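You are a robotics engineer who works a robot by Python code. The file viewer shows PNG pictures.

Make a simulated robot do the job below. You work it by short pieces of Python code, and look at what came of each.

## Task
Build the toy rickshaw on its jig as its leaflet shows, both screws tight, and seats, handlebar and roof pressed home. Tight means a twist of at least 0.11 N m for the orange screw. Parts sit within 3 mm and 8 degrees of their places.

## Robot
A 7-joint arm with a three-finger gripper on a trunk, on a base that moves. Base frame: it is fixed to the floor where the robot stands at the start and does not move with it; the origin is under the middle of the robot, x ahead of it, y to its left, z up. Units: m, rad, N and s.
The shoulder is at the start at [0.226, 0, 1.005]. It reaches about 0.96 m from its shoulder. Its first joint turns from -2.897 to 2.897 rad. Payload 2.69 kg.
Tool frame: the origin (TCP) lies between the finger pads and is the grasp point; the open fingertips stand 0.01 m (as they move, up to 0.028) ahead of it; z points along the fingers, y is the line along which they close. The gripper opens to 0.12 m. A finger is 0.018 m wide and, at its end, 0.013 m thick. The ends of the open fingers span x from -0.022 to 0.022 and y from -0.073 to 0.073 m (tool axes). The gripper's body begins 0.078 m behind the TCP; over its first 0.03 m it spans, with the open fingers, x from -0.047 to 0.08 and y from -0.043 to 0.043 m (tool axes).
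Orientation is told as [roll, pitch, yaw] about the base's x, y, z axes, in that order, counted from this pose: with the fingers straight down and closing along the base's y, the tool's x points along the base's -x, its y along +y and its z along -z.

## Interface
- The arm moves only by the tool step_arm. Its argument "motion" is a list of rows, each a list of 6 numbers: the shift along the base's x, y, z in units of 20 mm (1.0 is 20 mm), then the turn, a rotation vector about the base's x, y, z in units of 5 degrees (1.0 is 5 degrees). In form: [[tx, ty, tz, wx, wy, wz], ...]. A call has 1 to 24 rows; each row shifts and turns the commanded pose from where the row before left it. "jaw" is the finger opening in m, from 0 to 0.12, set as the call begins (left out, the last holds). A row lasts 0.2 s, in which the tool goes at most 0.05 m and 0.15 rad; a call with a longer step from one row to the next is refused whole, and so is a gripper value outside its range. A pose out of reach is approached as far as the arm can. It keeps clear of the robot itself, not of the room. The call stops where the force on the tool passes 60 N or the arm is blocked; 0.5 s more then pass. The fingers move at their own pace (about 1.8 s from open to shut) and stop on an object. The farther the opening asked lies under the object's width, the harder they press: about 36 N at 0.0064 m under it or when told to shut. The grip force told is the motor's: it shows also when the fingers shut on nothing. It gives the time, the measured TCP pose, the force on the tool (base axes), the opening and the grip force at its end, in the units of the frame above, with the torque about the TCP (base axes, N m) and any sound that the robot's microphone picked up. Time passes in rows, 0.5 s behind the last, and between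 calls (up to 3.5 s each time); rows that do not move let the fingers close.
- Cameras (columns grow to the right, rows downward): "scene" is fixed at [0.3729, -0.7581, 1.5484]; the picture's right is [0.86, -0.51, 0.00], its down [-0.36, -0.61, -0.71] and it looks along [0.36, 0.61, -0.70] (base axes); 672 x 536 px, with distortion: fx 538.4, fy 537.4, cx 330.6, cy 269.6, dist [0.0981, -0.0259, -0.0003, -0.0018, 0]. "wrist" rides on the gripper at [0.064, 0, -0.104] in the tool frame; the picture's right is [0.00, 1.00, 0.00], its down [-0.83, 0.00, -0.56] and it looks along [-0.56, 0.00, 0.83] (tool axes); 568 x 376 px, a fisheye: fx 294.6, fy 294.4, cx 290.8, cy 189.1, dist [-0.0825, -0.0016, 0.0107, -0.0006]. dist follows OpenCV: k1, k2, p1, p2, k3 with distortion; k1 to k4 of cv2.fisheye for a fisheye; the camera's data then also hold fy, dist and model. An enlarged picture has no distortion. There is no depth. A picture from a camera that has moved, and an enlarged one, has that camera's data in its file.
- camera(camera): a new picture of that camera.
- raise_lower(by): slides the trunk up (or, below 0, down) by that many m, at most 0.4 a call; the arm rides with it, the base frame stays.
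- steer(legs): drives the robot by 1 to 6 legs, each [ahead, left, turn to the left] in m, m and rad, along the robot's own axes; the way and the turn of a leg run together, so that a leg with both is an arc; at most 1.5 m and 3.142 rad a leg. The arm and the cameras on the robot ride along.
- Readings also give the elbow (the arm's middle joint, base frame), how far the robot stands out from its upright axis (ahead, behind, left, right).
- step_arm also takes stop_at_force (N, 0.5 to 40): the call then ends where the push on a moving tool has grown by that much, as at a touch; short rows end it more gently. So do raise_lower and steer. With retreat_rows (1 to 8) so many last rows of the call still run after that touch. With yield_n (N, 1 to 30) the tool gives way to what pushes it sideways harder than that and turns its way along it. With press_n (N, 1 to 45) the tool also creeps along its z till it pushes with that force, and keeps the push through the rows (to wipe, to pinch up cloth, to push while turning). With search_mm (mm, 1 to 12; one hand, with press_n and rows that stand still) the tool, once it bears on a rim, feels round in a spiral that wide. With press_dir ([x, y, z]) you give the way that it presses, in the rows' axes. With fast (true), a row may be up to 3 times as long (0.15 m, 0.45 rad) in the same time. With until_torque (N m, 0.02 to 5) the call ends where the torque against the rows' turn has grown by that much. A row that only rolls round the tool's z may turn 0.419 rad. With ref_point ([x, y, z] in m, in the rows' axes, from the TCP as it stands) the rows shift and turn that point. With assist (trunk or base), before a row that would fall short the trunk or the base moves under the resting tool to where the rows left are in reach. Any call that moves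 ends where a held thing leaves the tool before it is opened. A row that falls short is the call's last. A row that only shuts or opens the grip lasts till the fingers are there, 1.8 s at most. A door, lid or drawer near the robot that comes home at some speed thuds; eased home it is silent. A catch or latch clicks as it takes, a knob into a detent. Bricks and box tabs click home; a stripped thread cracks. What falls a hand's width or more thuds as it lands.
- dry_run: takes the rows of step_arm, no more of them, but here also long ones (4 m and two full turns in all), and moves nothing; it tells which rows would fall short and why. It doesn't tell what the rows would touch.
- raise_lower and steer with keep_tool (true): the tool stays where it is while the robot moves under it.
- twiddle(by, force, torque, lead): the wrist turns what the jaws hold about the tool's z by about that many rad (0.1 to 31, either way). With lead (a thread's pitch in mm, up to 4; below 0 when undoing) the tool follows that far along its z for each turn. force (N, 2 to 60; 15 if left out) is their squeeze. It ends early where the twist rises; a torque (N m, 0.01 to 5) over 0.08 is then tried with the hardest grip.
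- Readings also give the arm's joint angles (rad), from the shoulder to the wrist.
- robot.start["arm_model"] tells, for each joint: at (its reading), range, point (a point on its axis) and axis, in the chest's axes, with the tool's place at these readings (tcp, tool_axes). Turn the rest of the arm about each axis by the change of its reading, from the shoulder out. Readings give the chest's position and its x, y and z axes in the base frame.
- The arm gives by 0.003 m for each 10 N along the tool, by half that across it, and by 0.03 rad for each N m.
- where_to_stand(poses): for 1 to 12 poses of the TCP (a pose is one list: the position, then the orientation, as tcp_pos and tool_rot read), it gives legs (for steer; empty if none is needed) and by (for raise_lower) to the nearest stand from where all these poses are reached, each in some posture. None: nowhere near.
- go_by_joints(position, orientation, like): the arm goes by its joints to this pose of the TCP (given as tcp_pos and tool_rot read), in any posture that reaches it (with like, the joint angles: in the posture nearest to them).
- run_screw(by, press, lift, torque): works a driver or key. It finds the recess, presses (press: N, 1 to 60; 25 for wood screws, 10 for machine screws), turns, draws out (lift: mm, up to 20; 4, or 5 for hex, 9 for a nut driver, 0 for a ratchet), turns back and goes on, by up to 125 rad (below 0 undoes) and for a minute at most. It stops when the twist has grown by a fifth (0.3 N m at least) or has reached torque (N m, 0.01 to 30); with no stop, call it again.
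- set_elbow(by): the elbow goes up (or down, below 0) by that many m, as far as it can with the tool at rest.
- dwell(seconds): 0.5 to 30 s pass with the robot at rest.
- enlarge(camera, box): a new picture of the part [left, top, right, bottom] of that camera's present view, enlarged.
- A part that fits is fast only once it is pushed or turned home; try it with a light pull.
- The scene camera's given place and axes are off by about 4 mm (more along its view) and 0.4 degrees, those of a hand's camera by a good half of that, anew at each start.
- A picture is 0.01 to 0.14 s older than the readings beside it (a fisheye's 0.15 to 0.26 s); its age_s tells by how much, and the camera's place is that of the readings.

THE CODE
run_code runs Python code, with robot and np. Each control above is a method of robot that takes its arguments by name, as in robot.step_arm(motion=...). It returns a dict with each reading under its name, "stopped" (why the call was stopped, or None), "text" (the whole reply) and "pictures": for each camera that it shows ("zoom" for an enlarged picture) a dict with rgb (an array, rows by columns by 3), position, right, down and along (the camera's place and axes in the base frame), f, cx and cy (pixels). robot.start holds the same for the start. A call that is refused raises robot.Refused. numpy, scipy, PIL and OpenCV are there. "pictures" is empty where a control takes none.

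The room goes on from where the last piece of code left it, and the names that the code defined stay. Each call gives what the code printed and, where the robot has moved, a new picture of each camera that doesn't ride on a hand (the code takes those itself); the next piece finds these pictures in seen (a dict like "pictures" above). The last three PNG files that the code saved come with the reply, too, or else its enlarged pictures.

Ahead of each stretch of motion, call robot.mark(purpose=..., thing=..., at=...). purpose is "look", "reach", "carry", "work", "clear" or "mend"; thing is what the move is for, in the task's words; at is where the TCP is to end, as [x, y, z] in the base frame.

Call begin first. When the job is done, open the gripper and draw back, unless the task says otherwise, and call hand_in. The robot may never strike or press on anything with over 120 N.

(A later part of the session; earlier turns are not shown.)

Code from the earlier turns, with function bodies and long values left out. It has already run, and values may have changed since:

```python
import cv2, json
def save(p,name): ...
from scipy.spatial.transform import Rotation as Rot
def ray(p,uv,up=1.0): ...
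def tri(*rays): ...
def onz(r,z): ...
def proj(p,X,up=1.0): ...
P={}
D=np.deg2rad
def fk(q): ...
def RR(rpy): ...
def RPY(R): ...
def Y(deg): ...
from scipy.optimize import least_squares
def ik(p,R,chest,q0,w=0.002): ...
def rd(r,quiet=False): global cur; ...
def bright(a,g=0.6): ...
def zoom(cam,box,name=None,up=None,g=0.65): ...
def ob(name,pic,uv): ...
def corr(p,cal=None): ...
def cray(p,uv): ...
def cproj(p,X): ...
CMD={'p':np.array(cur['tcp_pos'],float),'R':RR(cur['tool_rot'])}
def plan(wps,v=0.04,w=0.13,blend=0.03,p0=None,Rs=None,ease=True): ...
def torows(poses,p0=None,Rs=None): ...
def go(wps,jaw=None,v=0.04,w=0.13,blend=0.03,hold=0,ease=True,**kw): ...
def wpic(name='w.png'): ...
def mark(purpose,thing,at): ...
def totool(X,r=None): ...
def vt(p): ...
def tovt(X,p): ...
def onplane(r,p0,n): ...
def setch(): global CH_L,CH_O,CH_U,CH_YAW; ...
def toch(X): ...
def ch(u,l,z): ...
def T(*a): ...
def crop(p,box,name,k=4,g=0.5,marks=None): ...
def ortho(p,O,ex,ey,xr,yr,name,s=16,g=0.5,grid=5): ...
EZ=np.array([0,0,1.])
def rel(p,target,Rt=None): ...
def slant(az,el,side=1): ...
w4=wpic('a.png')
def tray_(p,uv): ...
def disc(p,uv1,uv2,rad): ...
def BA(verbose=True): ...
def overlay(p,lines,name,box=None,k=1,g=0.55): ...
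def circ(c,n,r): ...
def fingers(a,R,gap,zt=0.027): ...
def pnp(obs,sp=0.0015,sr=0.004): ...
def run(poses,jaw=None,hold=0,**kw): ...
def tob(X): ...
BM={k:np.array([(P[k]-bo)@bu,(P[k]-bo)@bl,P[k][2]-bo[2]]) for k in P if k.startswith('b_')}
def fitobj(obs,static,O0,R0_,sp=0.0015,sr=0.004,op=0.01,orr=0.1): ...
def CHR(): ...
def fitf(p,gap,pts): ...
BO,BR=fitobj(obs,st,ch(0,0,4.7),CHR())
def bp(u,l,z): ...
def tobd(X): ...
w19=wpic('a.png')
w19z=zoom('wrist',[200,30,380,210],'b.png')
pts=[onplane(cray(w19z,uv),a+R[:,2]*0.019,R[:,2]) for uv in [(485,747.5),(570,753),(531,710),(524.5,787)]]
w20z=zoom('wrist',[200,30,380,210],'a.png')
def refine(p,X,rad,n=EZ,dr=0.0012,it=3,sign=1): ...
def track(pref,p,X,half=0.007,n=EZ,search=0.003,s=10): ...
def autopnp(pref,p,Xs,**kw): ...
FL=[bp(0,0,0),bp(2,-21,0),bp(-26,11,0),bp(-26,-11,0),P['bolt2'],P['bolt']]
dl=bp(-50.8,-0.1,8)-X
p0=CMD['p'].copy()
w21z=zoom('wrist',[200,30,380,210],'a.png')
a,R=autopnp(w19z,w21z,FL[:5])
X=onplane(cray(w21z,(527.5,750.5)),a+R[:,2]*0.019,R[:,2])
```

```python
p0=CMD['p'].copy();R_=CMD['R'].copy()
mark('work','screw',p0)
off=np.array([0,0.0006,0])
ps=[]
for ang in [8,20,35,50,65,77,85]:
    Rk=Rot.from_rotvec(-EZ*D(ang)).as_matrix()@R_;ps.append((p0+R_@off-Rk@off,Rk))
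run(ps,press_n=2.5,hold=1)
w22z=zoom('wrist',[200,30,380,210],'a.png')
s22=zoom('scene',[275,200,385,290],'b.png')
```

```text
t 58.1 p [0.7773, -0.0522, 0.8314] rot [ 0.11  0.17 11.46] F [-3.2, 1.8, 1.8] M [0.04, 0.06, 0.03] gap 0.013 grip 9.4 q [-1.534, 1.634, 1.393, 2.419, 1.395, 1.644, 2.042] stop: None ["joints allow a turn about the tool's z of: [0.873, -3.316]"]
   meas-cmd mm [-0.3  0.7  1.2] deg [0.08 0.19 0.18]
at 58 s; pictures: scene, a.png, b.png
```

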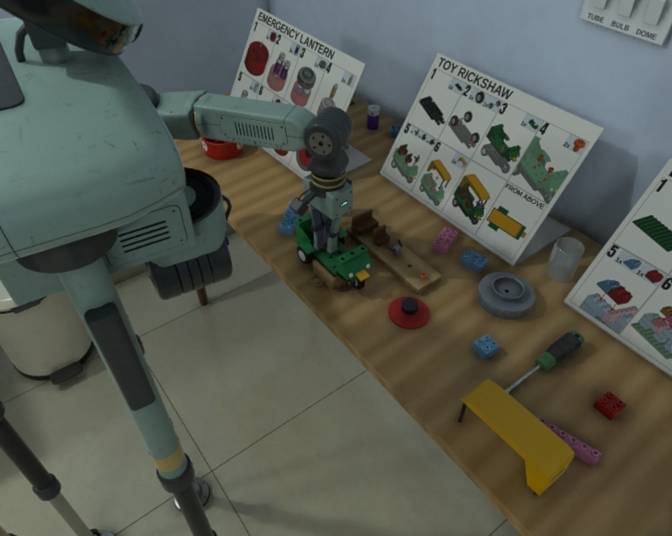

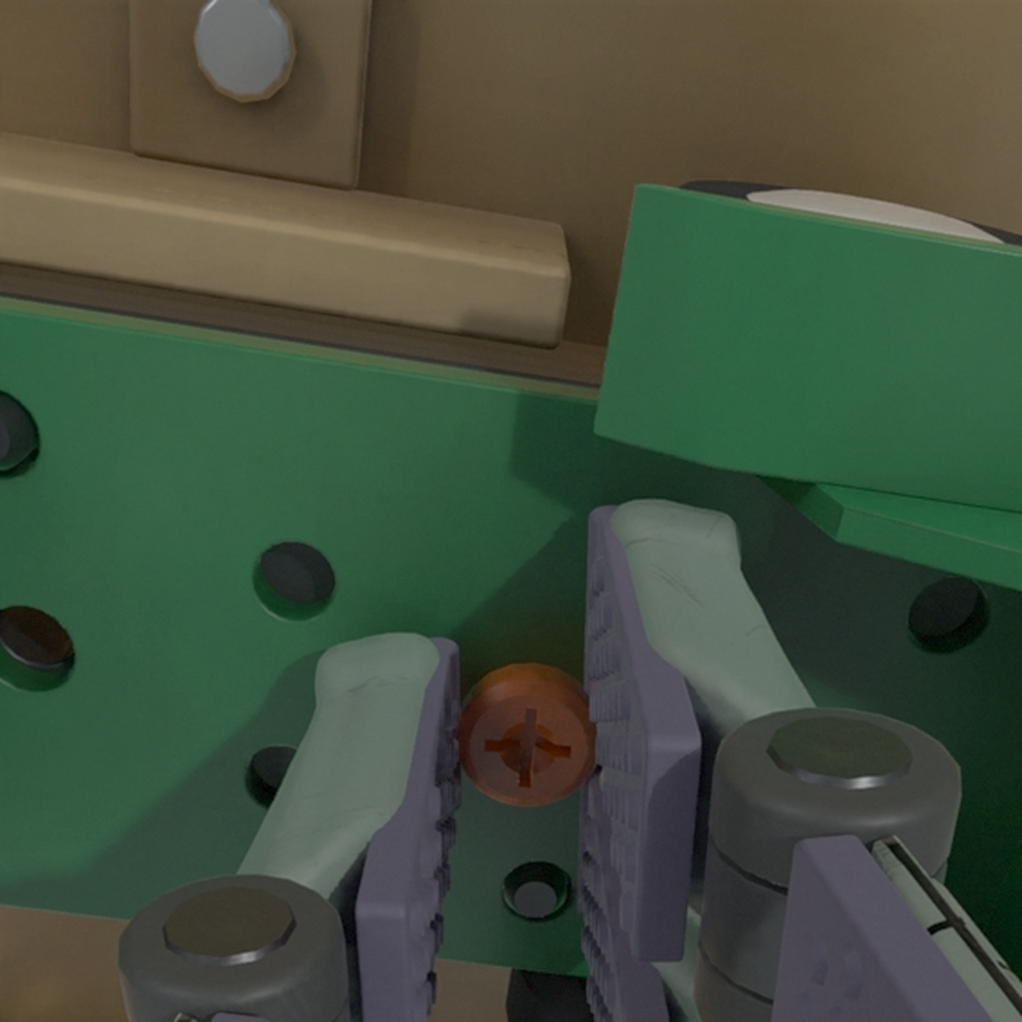

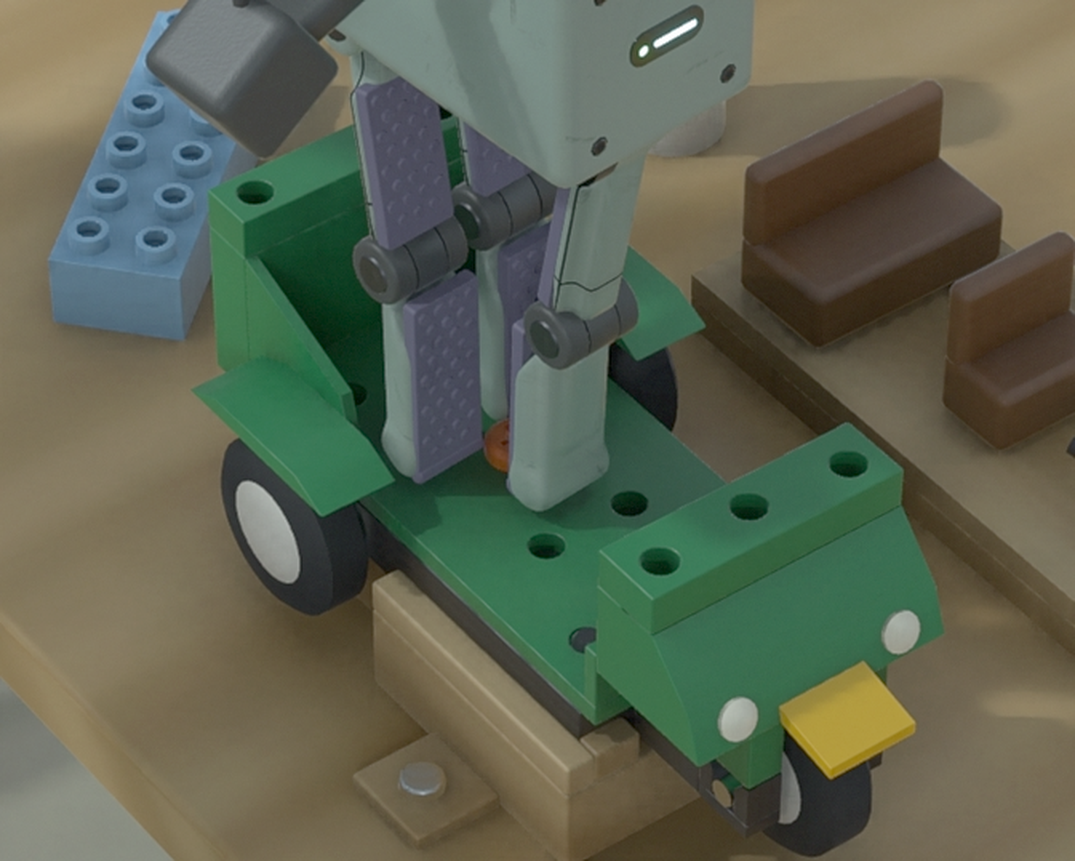

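```python
p0=CMD['p'].copy()
mark('clear','screw',p0+[0,0,0.05])
go([(p0+[0,0,0.0008],None)],jaw=0.022)
Rs2=Y(90+CH_YAW-14)
g2=np.array([P['screw2'][0],P['screw2'][1],0.803])-Rs2@np.array([0.007,0.0004,0])
pre=g2+[0,-0.001,0.026]
mark('reach','screw',g2)
go([(p0+[0,0,0.03],None,0.02),(p0+[0.008,-0.003,0.06],Y(20),0.03),(pre+[-0.012,0.025,0.055],Y(72)),(pre,Rs2,0.025)],v=0.035,w=0.14,blend=0.02,hold=2)
w23z=zoom('wrist',[200,20,380,200],'a.png')
s23=zoom('scene',[275,200,385,290],'b.png')
w23=wpic('c.png')
```

```text
t 59.0 p [0.7785, -0.0527, 0.8323] rot [ 0.11  0.17 11.46] F [0.2, 0.5, -0.2] M [-0.01, -0.02, 0.01] gap 0.0223 grip 0.1 q [-1.531, 1.635, 1.393, 2.417, 1.393, 1.644, 2.042] stop: None ["joints allow a turn about the tool's z of: [0.873, -3.316]"]
   meas-cmd mm [0.9 0.2 1.3] deg [0.08 0.19 0.18]
t 62.2 p [0.9176, -0.1916, 0.8307] rot [ 0.23 -0.06 82.45] F [-0.3, 0.7, 0.3] M [0.0, -0.04, -0.03] gap 0.0223 grip 0.1 q [-0.929, 1.864, 1.595, 2.012, 1.312, 1.429, 0.639] stop: None ['mean force: [0.43, -0.29, -0.47]', "joints allow a turn about the tool's z of: [2.269, -3.665]"]
   meas-cmd mm [2.5 0.2 1.7] deg [0.09 0.22 0.16]
at 62 s; pictures: scene, a.png, b.png, c.png
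```

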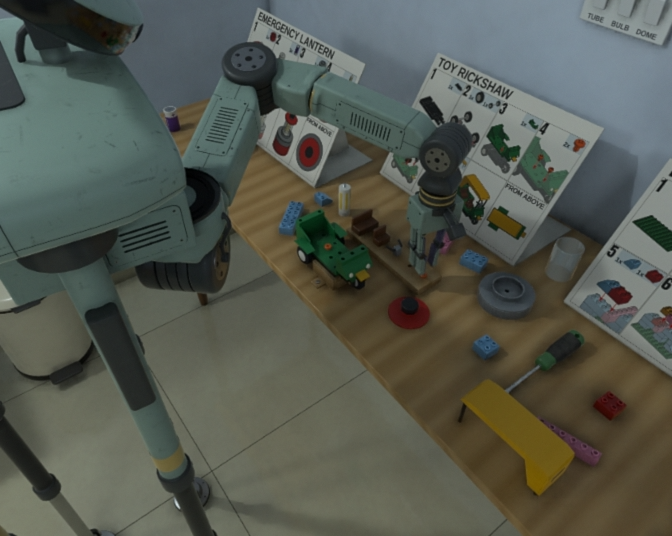

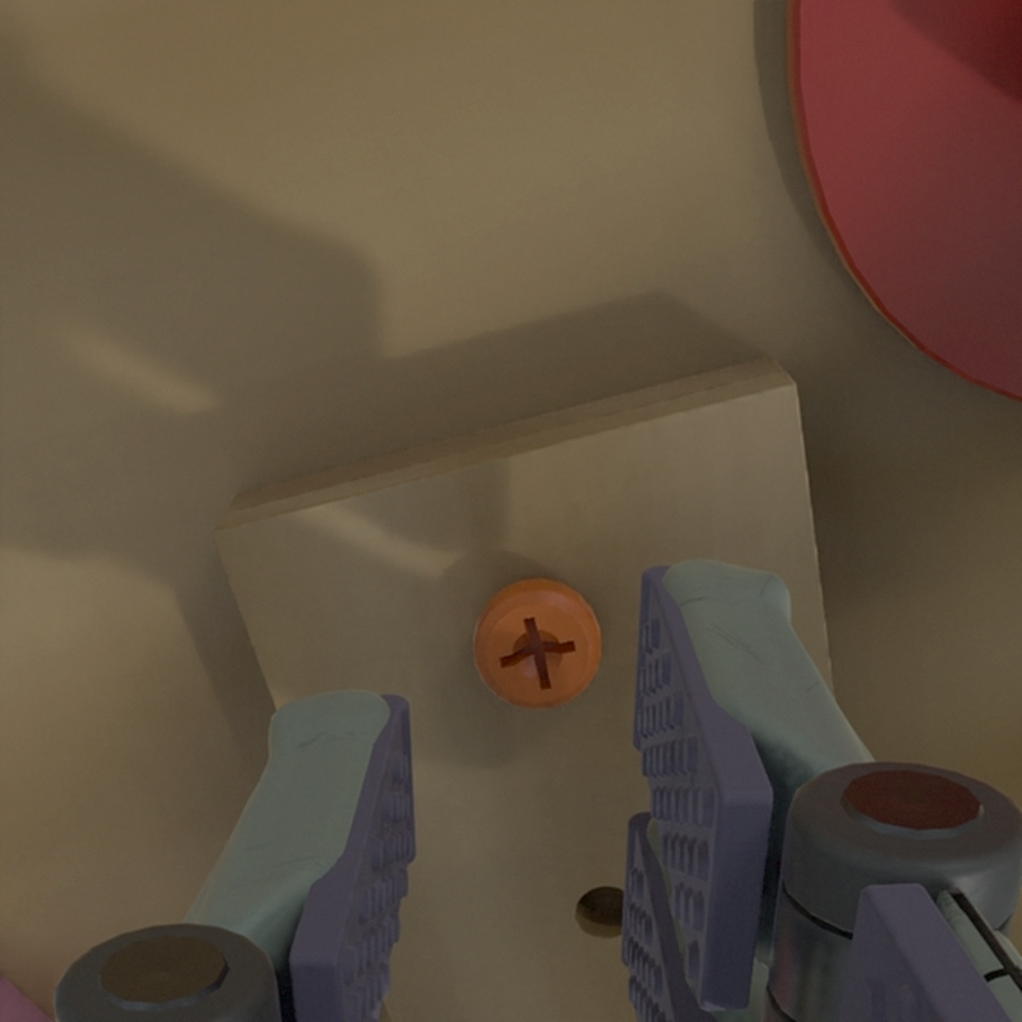

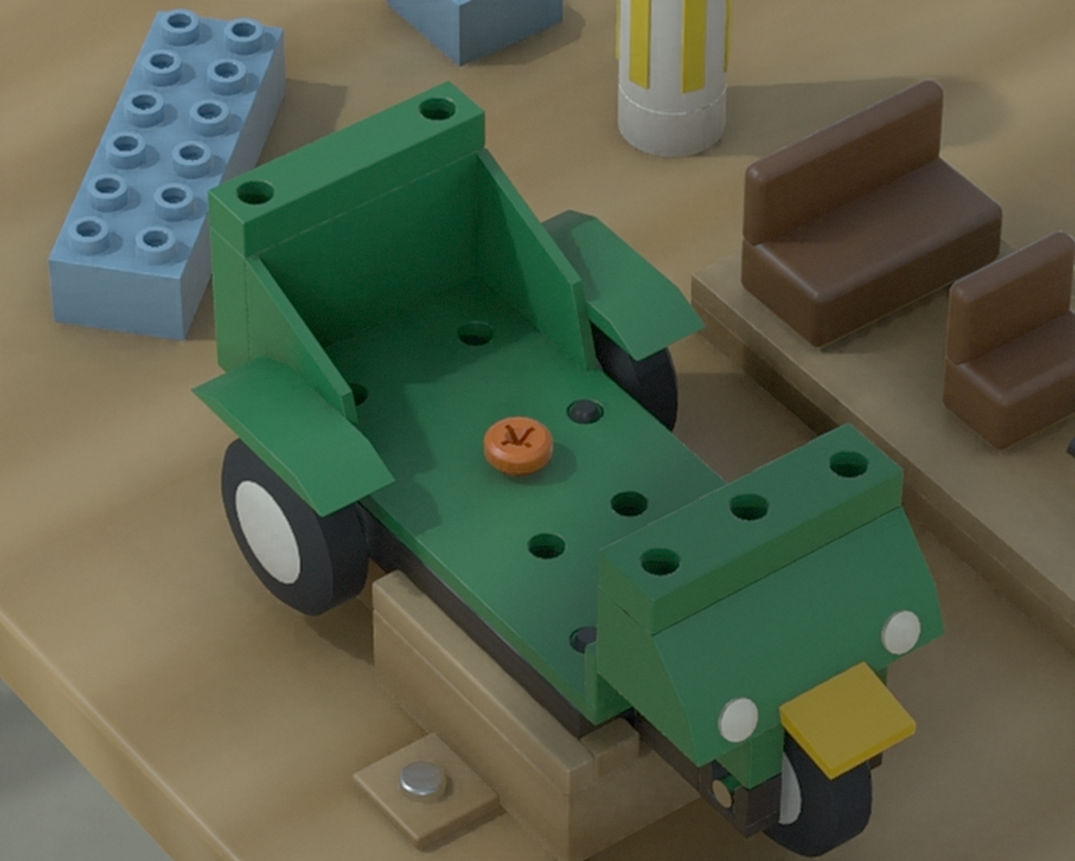

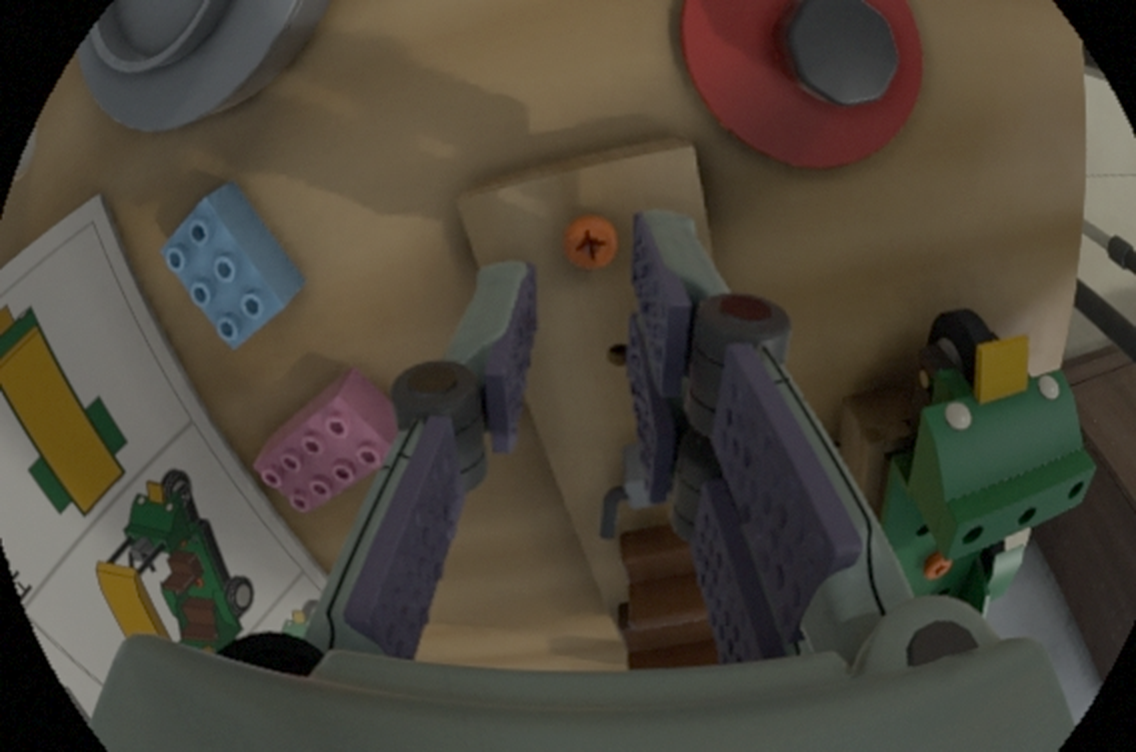

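```python
def bodyfit(p,pts):
    global BO,BR
    def f(x):
        Rr=Rot.from_rotvec(EZ*x[2]).as_matrix()@BR
        return np.concatenate([cproj(p,BO+[x[0],x[1],0]+Rr@BM[k])[0]-uv for k,uv in pts.items()])
    s=least_squares(f,np.zeros(3),x_scale=1e-3);print('body moved',np.round(s.x*1000,2),'res',np.round(np.abs(s.fun).max(),1))
    BO=BO+[s.x[0],s.x[1],0];BR=Rot.from_rotvec(EZ*s.x[2]).as_matrix()@BR
BO_old,BR_old=BO.copy(),BR.copy()
bodyfit(s23,{'b_F3':(848.5,464.5),'b_F2':(749,507.5),'b_F1':(659.5,561.5),'b_R1':(255,193),'b_R2':(437,109.5),'b_bench2':(475,333.5),'b_s1':(546.5,546),'b_s2':(629,503.5)})
def online(r,O,dirv):
    X,e=tri(r,(O,np.array(dirv)));return (X-O)@dirv*1000,e[0]*2
print('rear screw top',online(cray(s23,(518.5,436.5)),bp(-51,0,0),EZ))
a,R=pnp([(w23z,(538,654.5),P['screw2']),(w23z,(797,383),P['tray_c1']),(w23z,(216,531),P['tray_c3']),(w23,(336.5,427.5),P['pk2']),(w23,(368,457),P['pk1']),(w23,(973,535),bp(29,24,45)),(w23,(1028,516.5),bp(27,0,45))])
print(tovt(P['screw2'],w23z))
tg=np.array([P['screw2'][0],P['screw2'][1],0.8033])-R@np.array([0.0069,0.0004,0]);dl=tg-a;print(dl);p0=CMD['p'].copy()
mark('reach','screw',p0+dl)
go([(p0+[dl[0],dl[1],dl[2]+0.006],None,0.005),(p0+dl,None,0.002)],blend=0,stop_at_force=2.5,ease=False,hold=1)
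w24z=zoom('wrist',[200,20,380,200],'a.png')
```

```text
body moved [ 0.2  -0.62 -3.23] res 0.7
rear screw top (np.float64(7.102318033715305), np.float64(0.12006131384793574))
pnp [ 0.15 -0.25 -0.59 -0.21 -1.54  0.74] res [1.3 0.9 0.8 0.3 0.6 0.5 0.5] tool [ 0.917  -0.1918  0.8292] [ 0.24 -0.02 82.48] vt-cmd [1.9 0.1 0.2]
[0.0063 0.0022 0.0448]
[-0.0019  0.0008 -0.0259]
t 64.6 p [0.9132, -0.1918, 0.805] rot [ 0.23 -0.06 82.39] F [0.5, 0.0, -0.4] M [-0.02, 0.02, -0.01] gap 0.0223 grip 0.1 q [-0.925, 1.834, 1.644, 2.033, 1.363, 1.395, 0.623] stop: stopped in row 9: the force on the tool changed by as much as was asked; the commanded pose now lies on the row's line, as far along as the tool got ["joints allow a turn about the tool's z of: [2.269, -3.665]", "stopped in row 9: the force on the tool changed by as much as was asked; the commanded pose now lies on the row's line, as far along as the tool got"]
   stopped at [ 0.9131 -0.191   0.8033] left [ 0.   0.  -0.2]
at 65 s; pictures: scene, a.png
```

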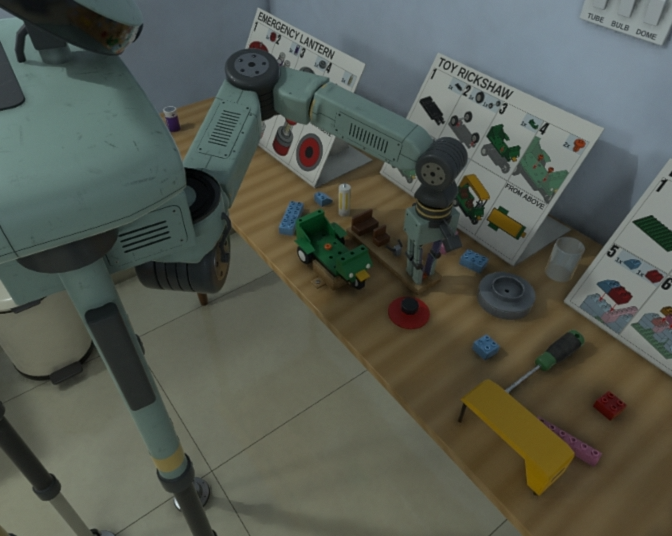

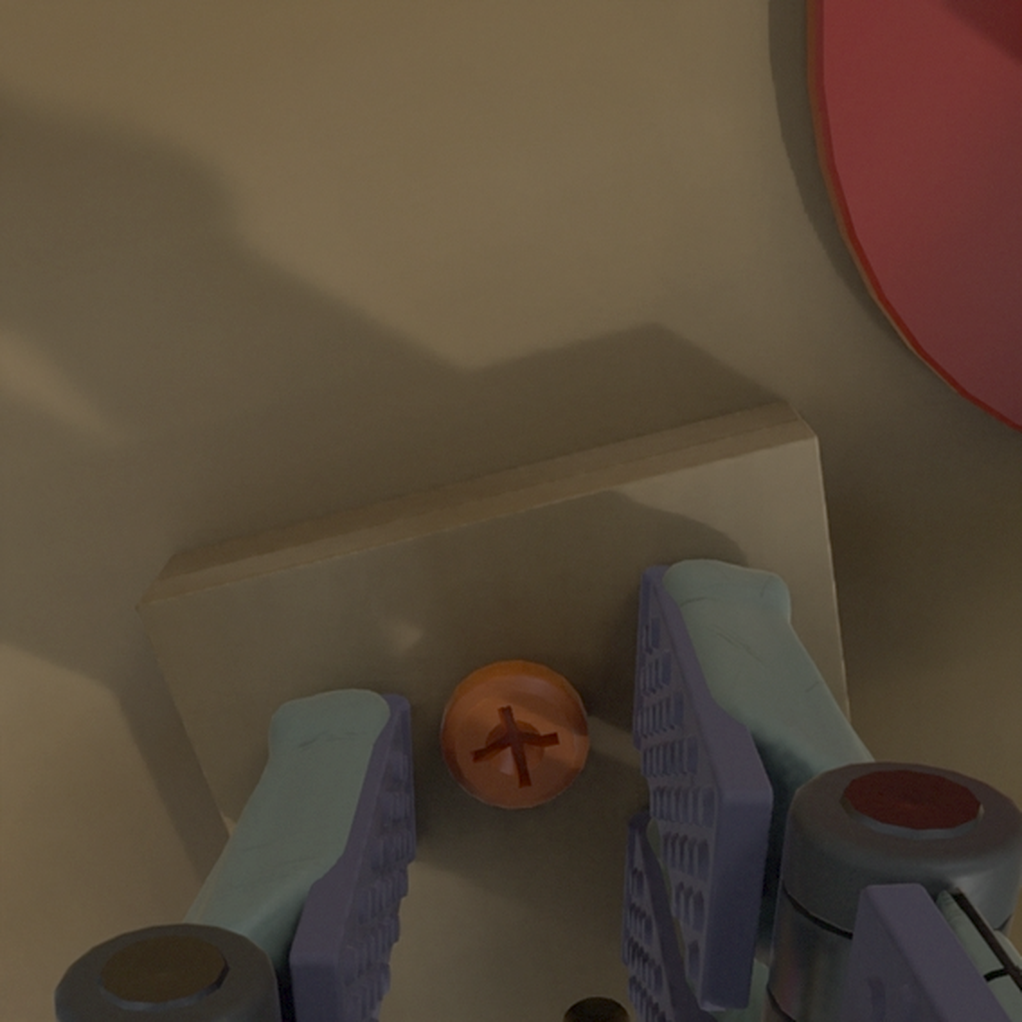

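```python
a,R=pnp([(w24z,(515,747),P['screw2']),(w24z,(817,436),P['tray_c1']),(w24z,(139,606),P['tray_c3'])],sr=0.002)
print(tovt(P['screw2'],w24z))
for uv in [(409,697),(417,860),(642,568),(634,750),(628,817),(621,968)]:
    print(np.round(tovt(onplane(cray(w24z,uv),a+R[:,2]*0.0255,R[:,2]),w24z)*1000,1))
# head height from the side views of the tray
ortho(w4,P['screw2'],CH_U,EZ,(-15,15),(-15,15),'a.png',s=16)
crop(s23,(470,400,570,490),'b.png',k=8,marks=cproj(s23,np.array([bp(-51,0,z) for z in (0,7.1)])))
overlay(s23,[circ(bp(-51,0,z),EZ,r) for z,r in [(7.1,0.0058),(5.9,0.0072),(1.9,0.0072)]],'b.png',box=(470,400,570,490),k=8)
```

```text
pnp [-0.    0.12 -0.91 -0.05 -0.01 -0.37] res [0.8 0.5 0.6] tool [ 0.9145 -0.191   0.8035] [ 0.16 -0.06 82.31] vt-cmd [ 1.3 -0.   0.2]
[ 0.0067 -0.0002  0.019 ]
[  9.1 -11.   25.5]
[ -9.5 -10.9  25.5]
[22.2 11.6 25.5]
[ 3.5 11.8 25.5]
[-4.2 11.6 25.5]
[-23.4  11.7  25.5]
at 65 s; pictures: a.png, b.png
```

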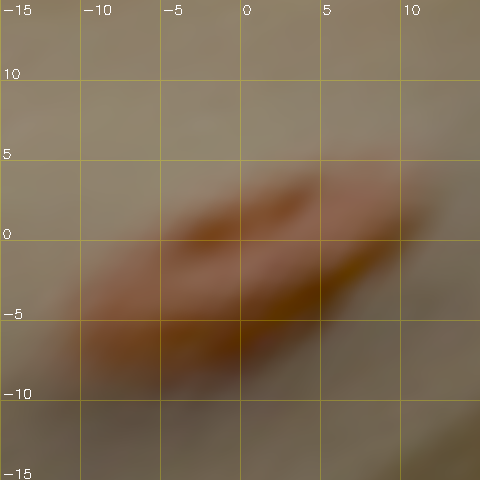

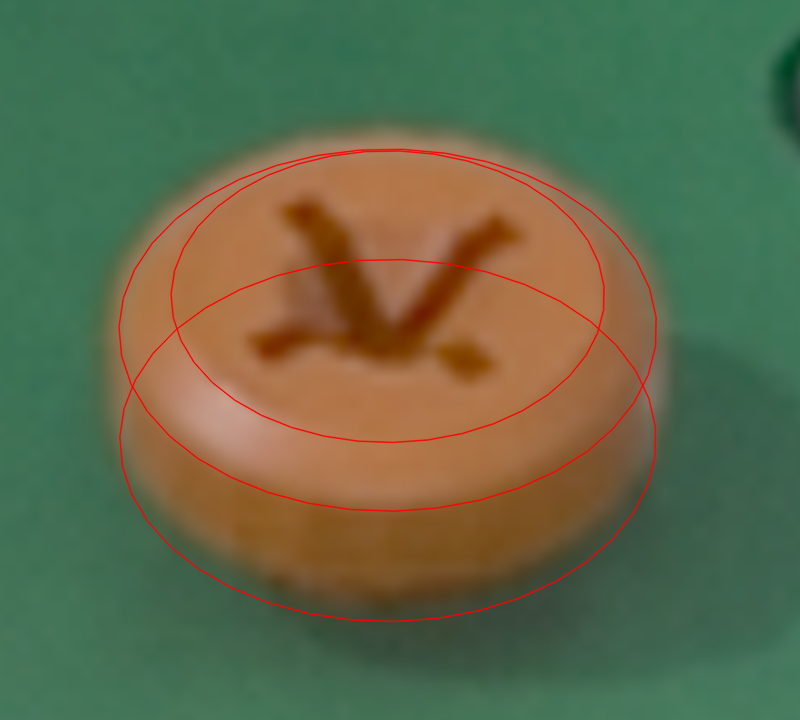

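```python
go([(CMD['p']+R@np.array([0,-0.0004,0])+[0,0,0.0002],None)],jaw=0.0152)
go([(CMD['p'],None)],jaw=0.0116,hold=1)
w25z=zoom('wrist',[200,20,380,200],'a.png')
w25y=zoom('wrist',[245,90,340,185],'b.png',g=0.5)
```

```text
t 65.1 p [0.9132, -0.1918, 0.805] rot [ 0.23 -0.06 82.39] F [-0.4, -0.1, 0.0] M [-0.01, 0.0, 0.01] gap 0.0153 grip 0.1 q [-0.925, 1.834, 1.644, 2.033, 1.363, 1.395, 0.623] stop: None ["joints allow a turn about the tool's z of: [2.269, -3.665]"]
   meas-cmd mm [-0.3 -0.7  1.5] deg [0.09 0.22 0.11]
t 65.7 p [0.9132, -0.1918, 0.805] rot [ 0.23 -0.06 82.39] F [0.4, -0.6, 0.1] M [0.0, -0.02, -0.01] gap 0.0141 grip 10.0 q [-0.925, 1.834, 1.644, 2.033, 1.363, 1.395, 0.623] stop: None ['mean force: [0.36, -0.33, 0.12]', "joints allow a turn about the tool's z of: [2.269, -3.665]"]
   meas-cmd mm [-0.3 -0.7  1.5] deg [0.09 0.22 0.11]
at 66 s; pictures: scene, a.png, b.png
```

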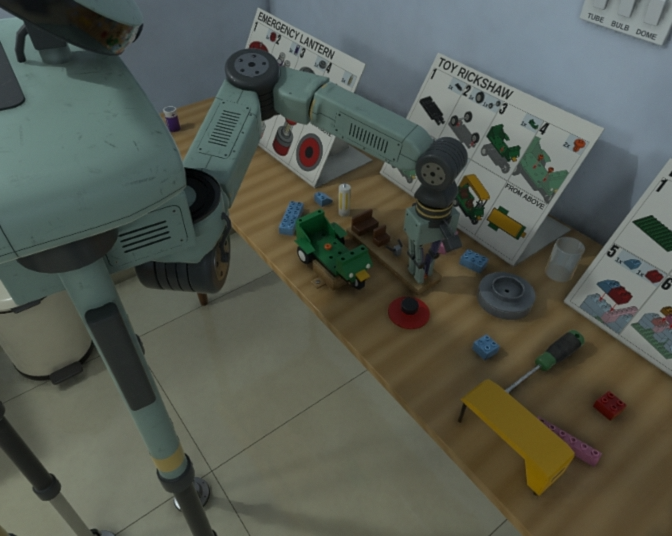

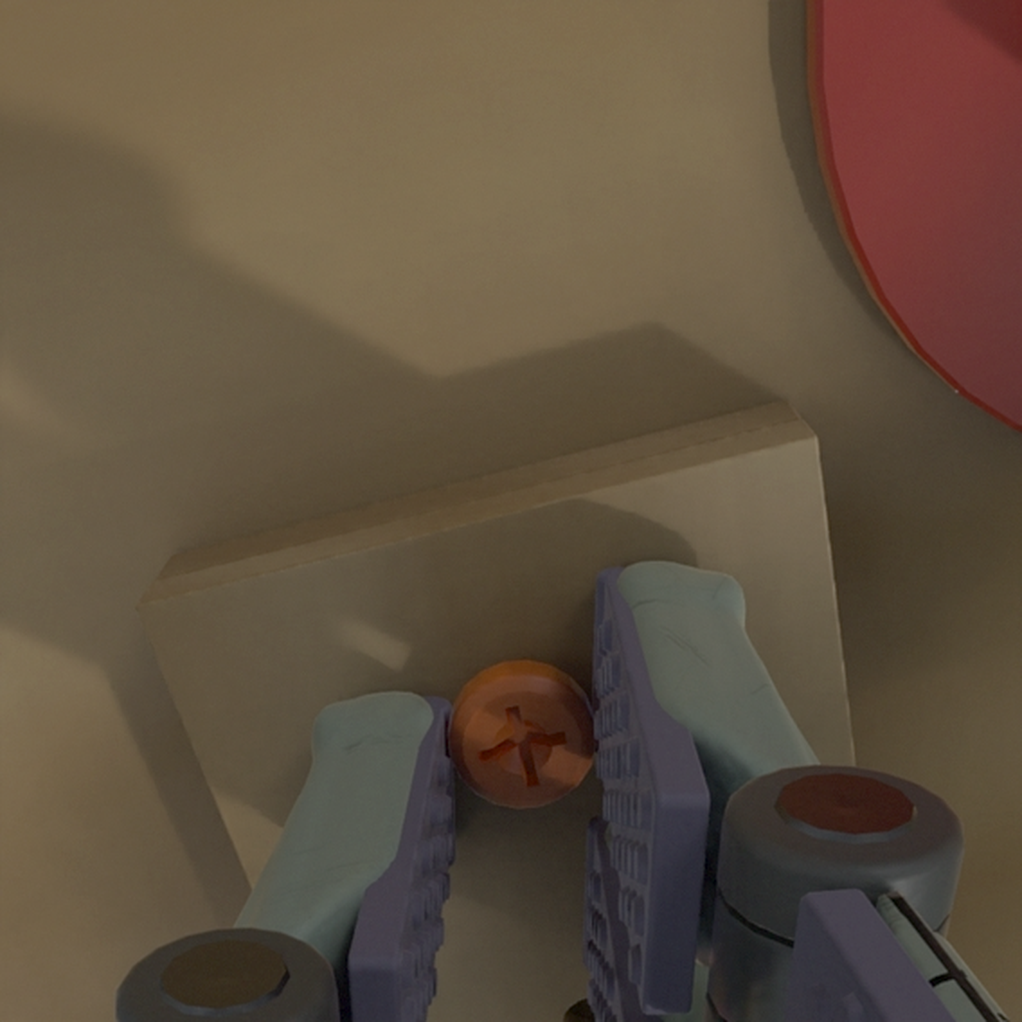

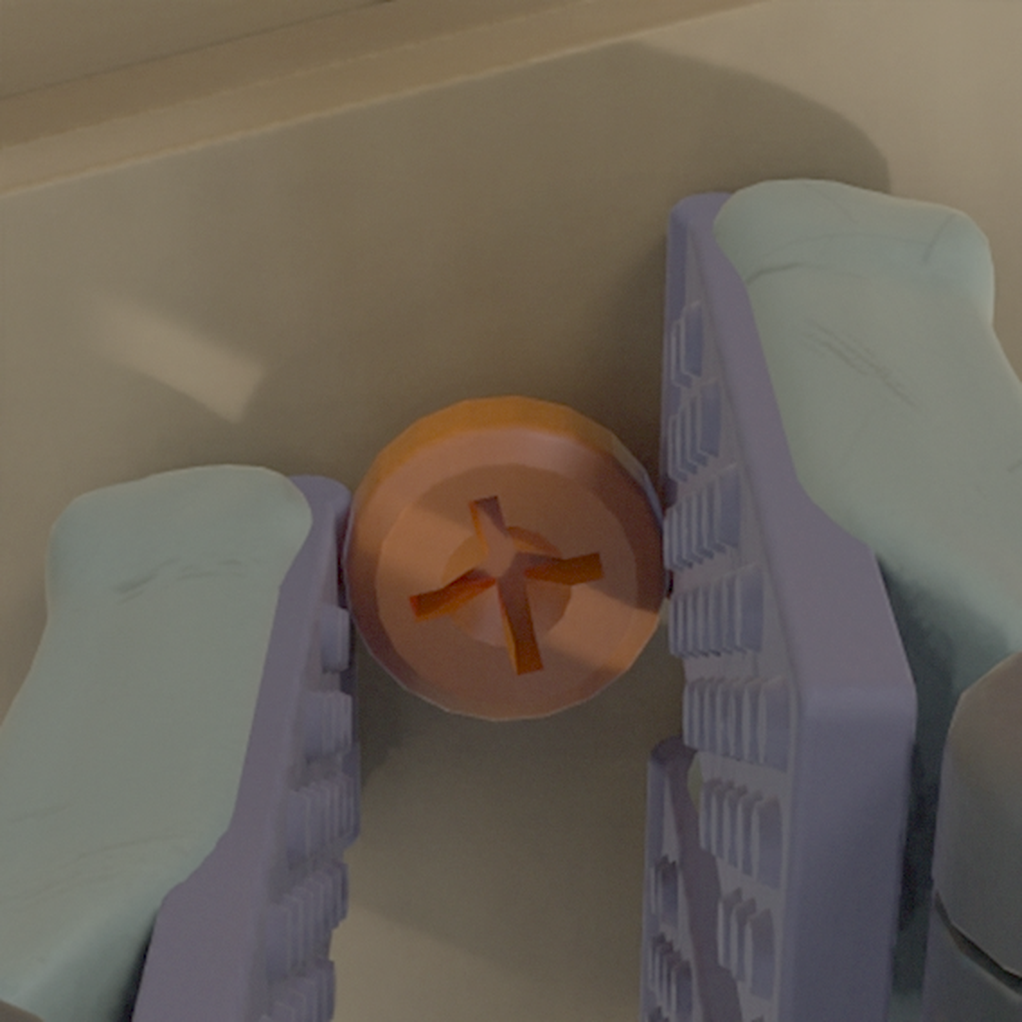

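```python
sct=np.array([0.0067,0.0006,0.019])
p0=CMD['p'].copy()
hov=bp(0,0,24)-CMD['R']@sct+[-0.0003,-0.001,-0.0007]
mark('carry','screw',hov-[0,0,0.015])
go([(p0+[0,0,0.018],None,0.008),(p0+[-0.003,0.008,0.07],None,0.025),(hov+[0.035,0.004,0.05],None),(hov+[0,0.003,0.035],None,0.02),(hov,None,0.012)],v=0.03,blend=0.02,hold=2)
w26=wpic('a.png')
w26z=zoom('wrist',[170,30,410,260],'b.png')
w26y=zoom('wrist',[245,90,340,185],'c.png',g=0.5)
```

```text
t 69.2 p [0.7851, -0.0969, 0.8448] rot [ 0.23 -0.06 82.39] F [-0.5, 0.9, -0.2] M [-0.01, 0.04, -0.04] gap 0.0141 grip 9.4 q [-1.419, 1.785, 1.396, 2.419, 1.299, 1.527, 0.691] stop: None ['mean force: [0.45, -0.07, -0.01]', "joints allow a turn about the tool's z of: [2.269, -1.396]"]
   meas-cmd mm [0.7 0.  0.2] deg [0.09 0.22 0.11]
at 69 s; pictures: scene, a.png, b.png, c.png
```

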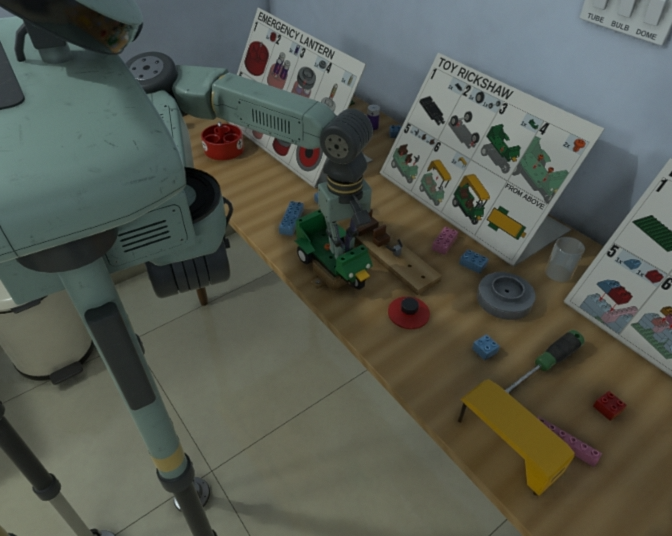

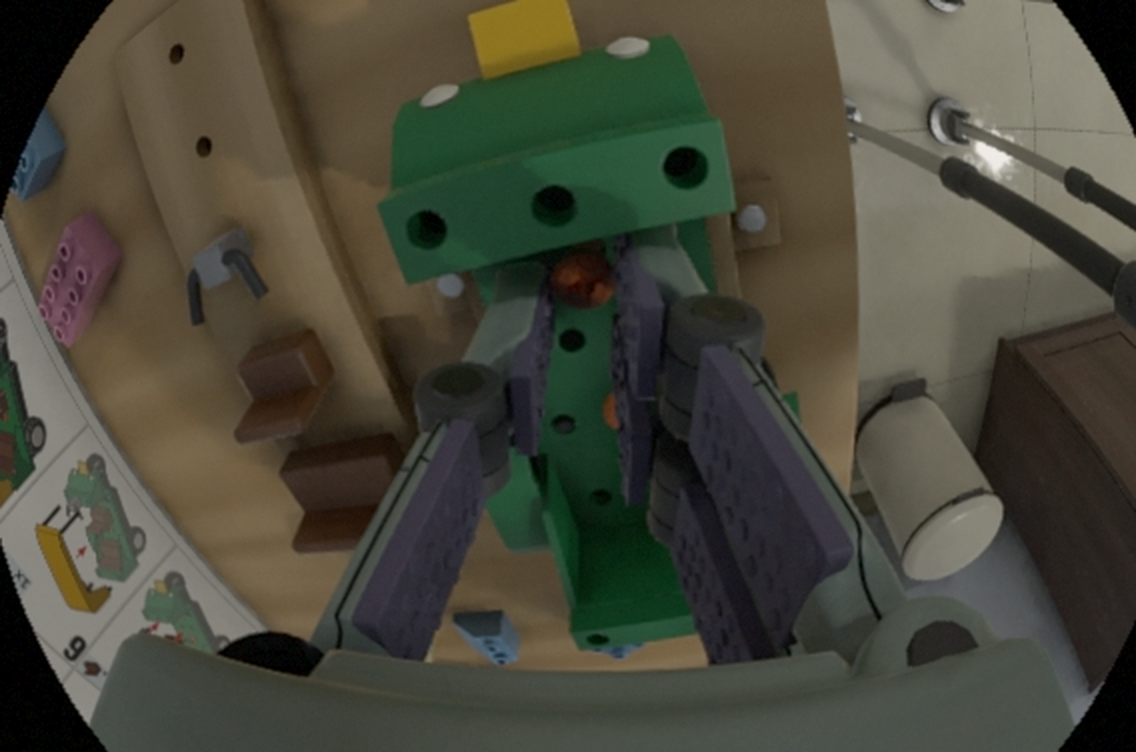

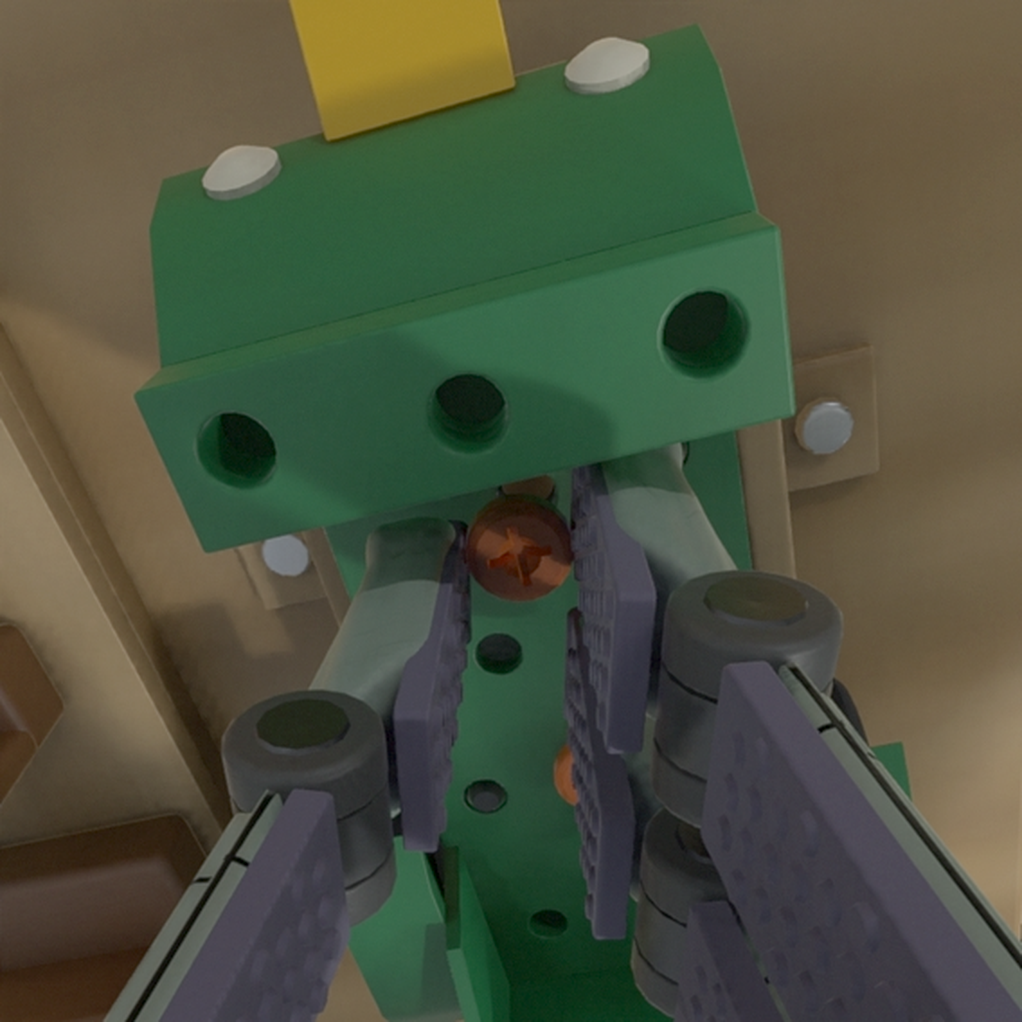

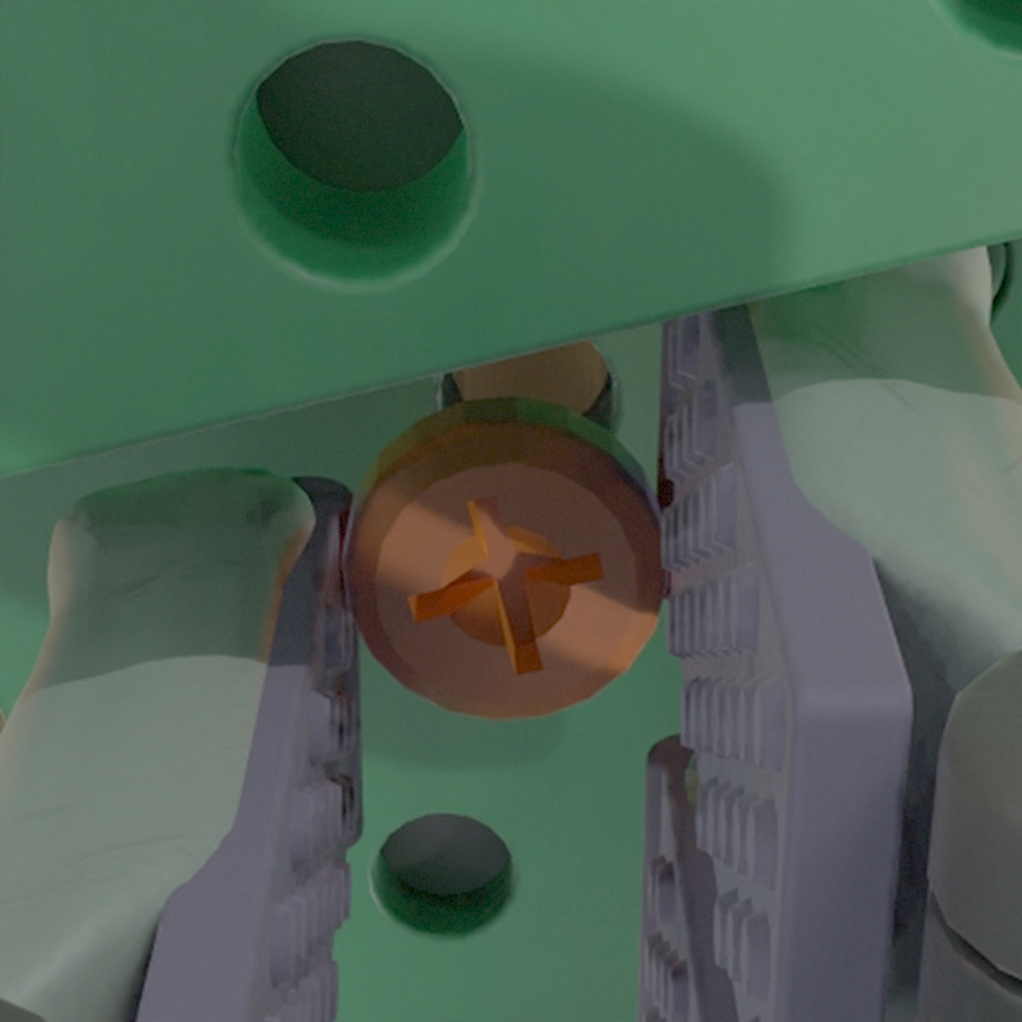

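```python
a,R=pnp([(w26z,(236,450),bp(29,24,45)),(w26z,(468,414),bp(27,0,45)),(w26z,(704,335),bp(29,-24,45)),(w26z,(499.5,653.5),bp(-26,11,0)),(w26z,(486,796.5),bp(-55,21,0)),(w26z,(547.5,923),bp(-90.1,17,0)),(w26z,(285,554),P['bolt2']),(w26z,(827,427),P['bolt'])])
X=onplane(cray(w26y,(506,587)),a+R[:,2]*0.019,R[:,2]);sct=tovt(X,w26y);print(sct,tobd(X),cproj(w26y,bp(0,0,0)))
dl=bp(0,-0.1,17.5)-X;p0=CMD['p'].copy();print(dl)
assert np.linalg.norm(dl[:2])<0.004
go([(p0+dl,None)],v=0.003,hold=1,stop_at_force=2.5,ease=False)
w27z=zoom('wrist',[170,30,410,260],'a.png')
FL2=[bp(29,24,45),bp(27,0,45),bp(29,-24,45),bp(-26,11,0),bp(-55,21,0),P['bolt']]
a,R=autopnp(w26z,w27z,FL2);X=a+R@sct;print(tobd(X))
```

```text
pnp [ 0.86  0.1  -0.71  3.38  1.97 -0.02] res [0.8 0.3 0.9 0.6 0.9 0.9 1.8 1.5] tool [ 0.7856 -0.0968  0.8449] [ 0.26 -0.26 82.42] vt-cmd [1.2 0.2 0.3]
[0.0067 0.0004 0.019 ] [ 0.8  0.9 23.5] [[526.4515 399.9686]]
[-0.0011  0.0007 -0.006 ]
t 70.3 p [0.7853, -0.0969, 0.84] rot [ 0.23 -0.06 82.39] F [0.1, 0.0, -0.2] M [0.01, -0.02, 0.0] gap 0.0141 grip 9.9 q [-1.419, 1.778, 1.415, 2.423, 1.316, 1.518, 0.688] stop: None ["joints allow a turn about the tool's z of: [2.269, -1.571]"]
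   meas-cmd mm [ 2.  -0.7  1.4] deg [0.09 0.22 0.11]
[220.4 470. ] 0.94; [464.4 432.6] 0.94; [712.9 349. ] 0.98; [497.3 670.5] 0.87; [484.4 815.5] 0.92; [834.3 439. ] 0.79; 
pnp [ 0.86 -0.28  0.61  2.19  0.34  1.16] res [0.4 0.7 0.1 0.8 0.5 0.2] tool [ 0.7854 -0.0967  0.8392] [ 0.2  -0.23 82.42] vt-cmd [ 2.2 -0.5  0.6]
[ 0.8  0.8 17.8]
at 70 s; pictures: scene, a.png
```

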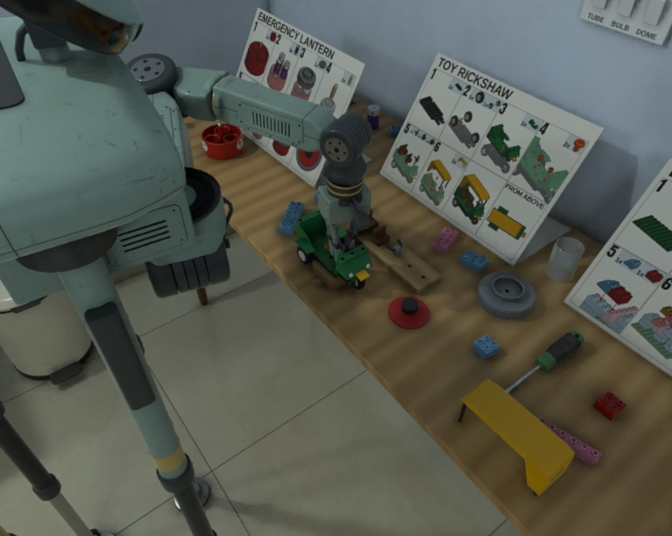

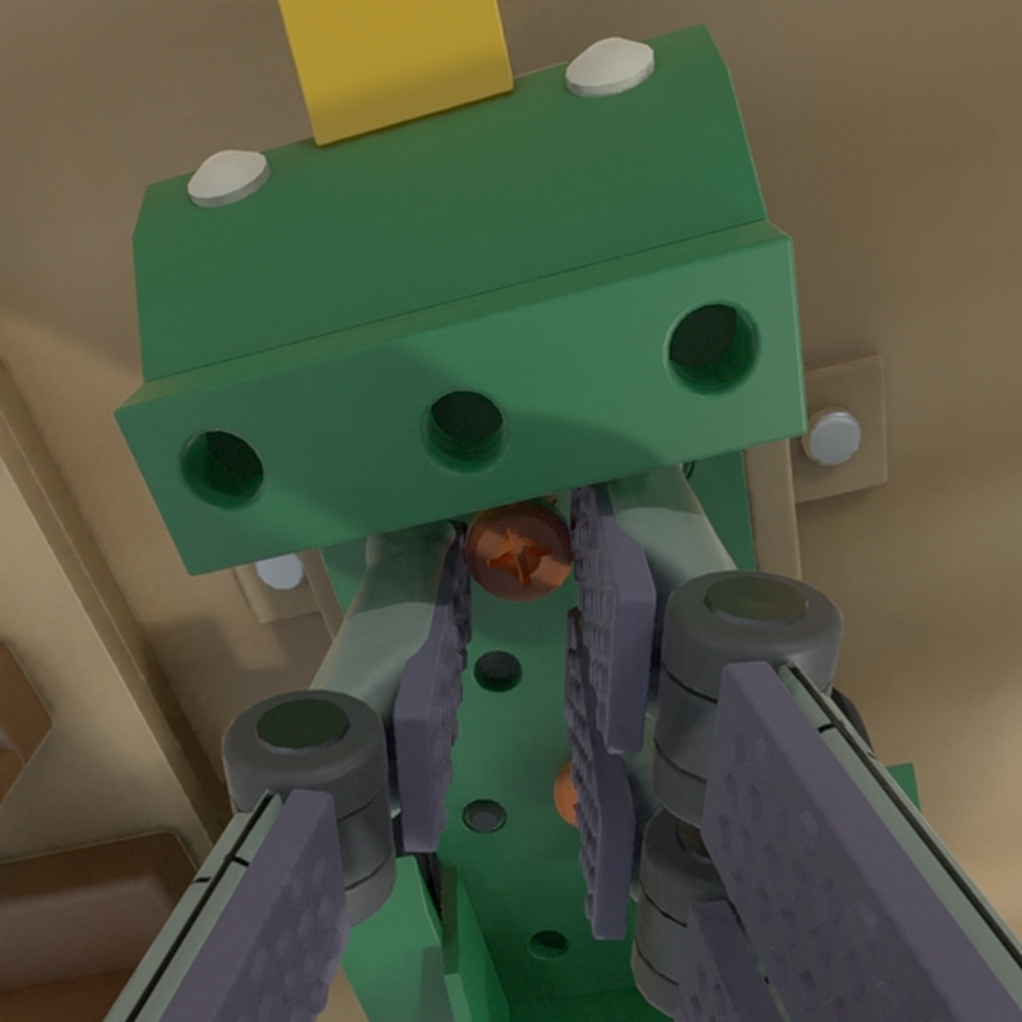

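```python
dl=bp(0.1,0,8)-X;p0=CMD['p'].copy()
go([(p0+[dl[0],dl[1],-0.0012],None),(p0+dl,None)],v=0.0015,blend=0,stop_at_force=2.2,ease=False)
w28z=zoom('wrist',[170,30,410,260],'a.png')
a,R=autopnp(w26z,w28z,FL2[:5]);X=a+R@sct;print(tobd(X))
w28y=zoom('wrist',[245,90,340,185],'b.png',g=0.5)
s28=zoom('scene',[275,200,385,290],'c.png')
```

```text
t 72.2 p [0.7837, -0.0955, 0.8305] rot [ 0.23 -0.06 82.39] F [0.7, 0.4, -0.8] M [0.0, 0.04, -0.05] gap 0.0141 grip 9.5 q [-1.422, 1.77, 1.442, 2.433, 1.344, 1.506, 0.686] stop: None ["joints allow a turn about the tool's z of: [2.269, -1.92]"]
   meas-cmd mm [1.3 0.1 1.8] deg [0.09 0.22 0.11]
[184.1 501.2] 0.91; [453.3 462.9] 0.93; [728.1 374.1] 0.96; [490.  702.9] 0.84; [473.6 851.8] 0.87; 
pnp [ 2.12 -0.23 -1.09 -0.21  1.17  8.97] res [0.6 0.9 0.1 0.3 1. ] tool [ 0.7847 -0.096   0.8289] [ 0.35 -0.1  82.89] vt-cmd [ 2.4 -0.4  0.2]
[0.  0.2 7.6]
at 72 s; pictures: scene, a.png, b.png, c.png
```

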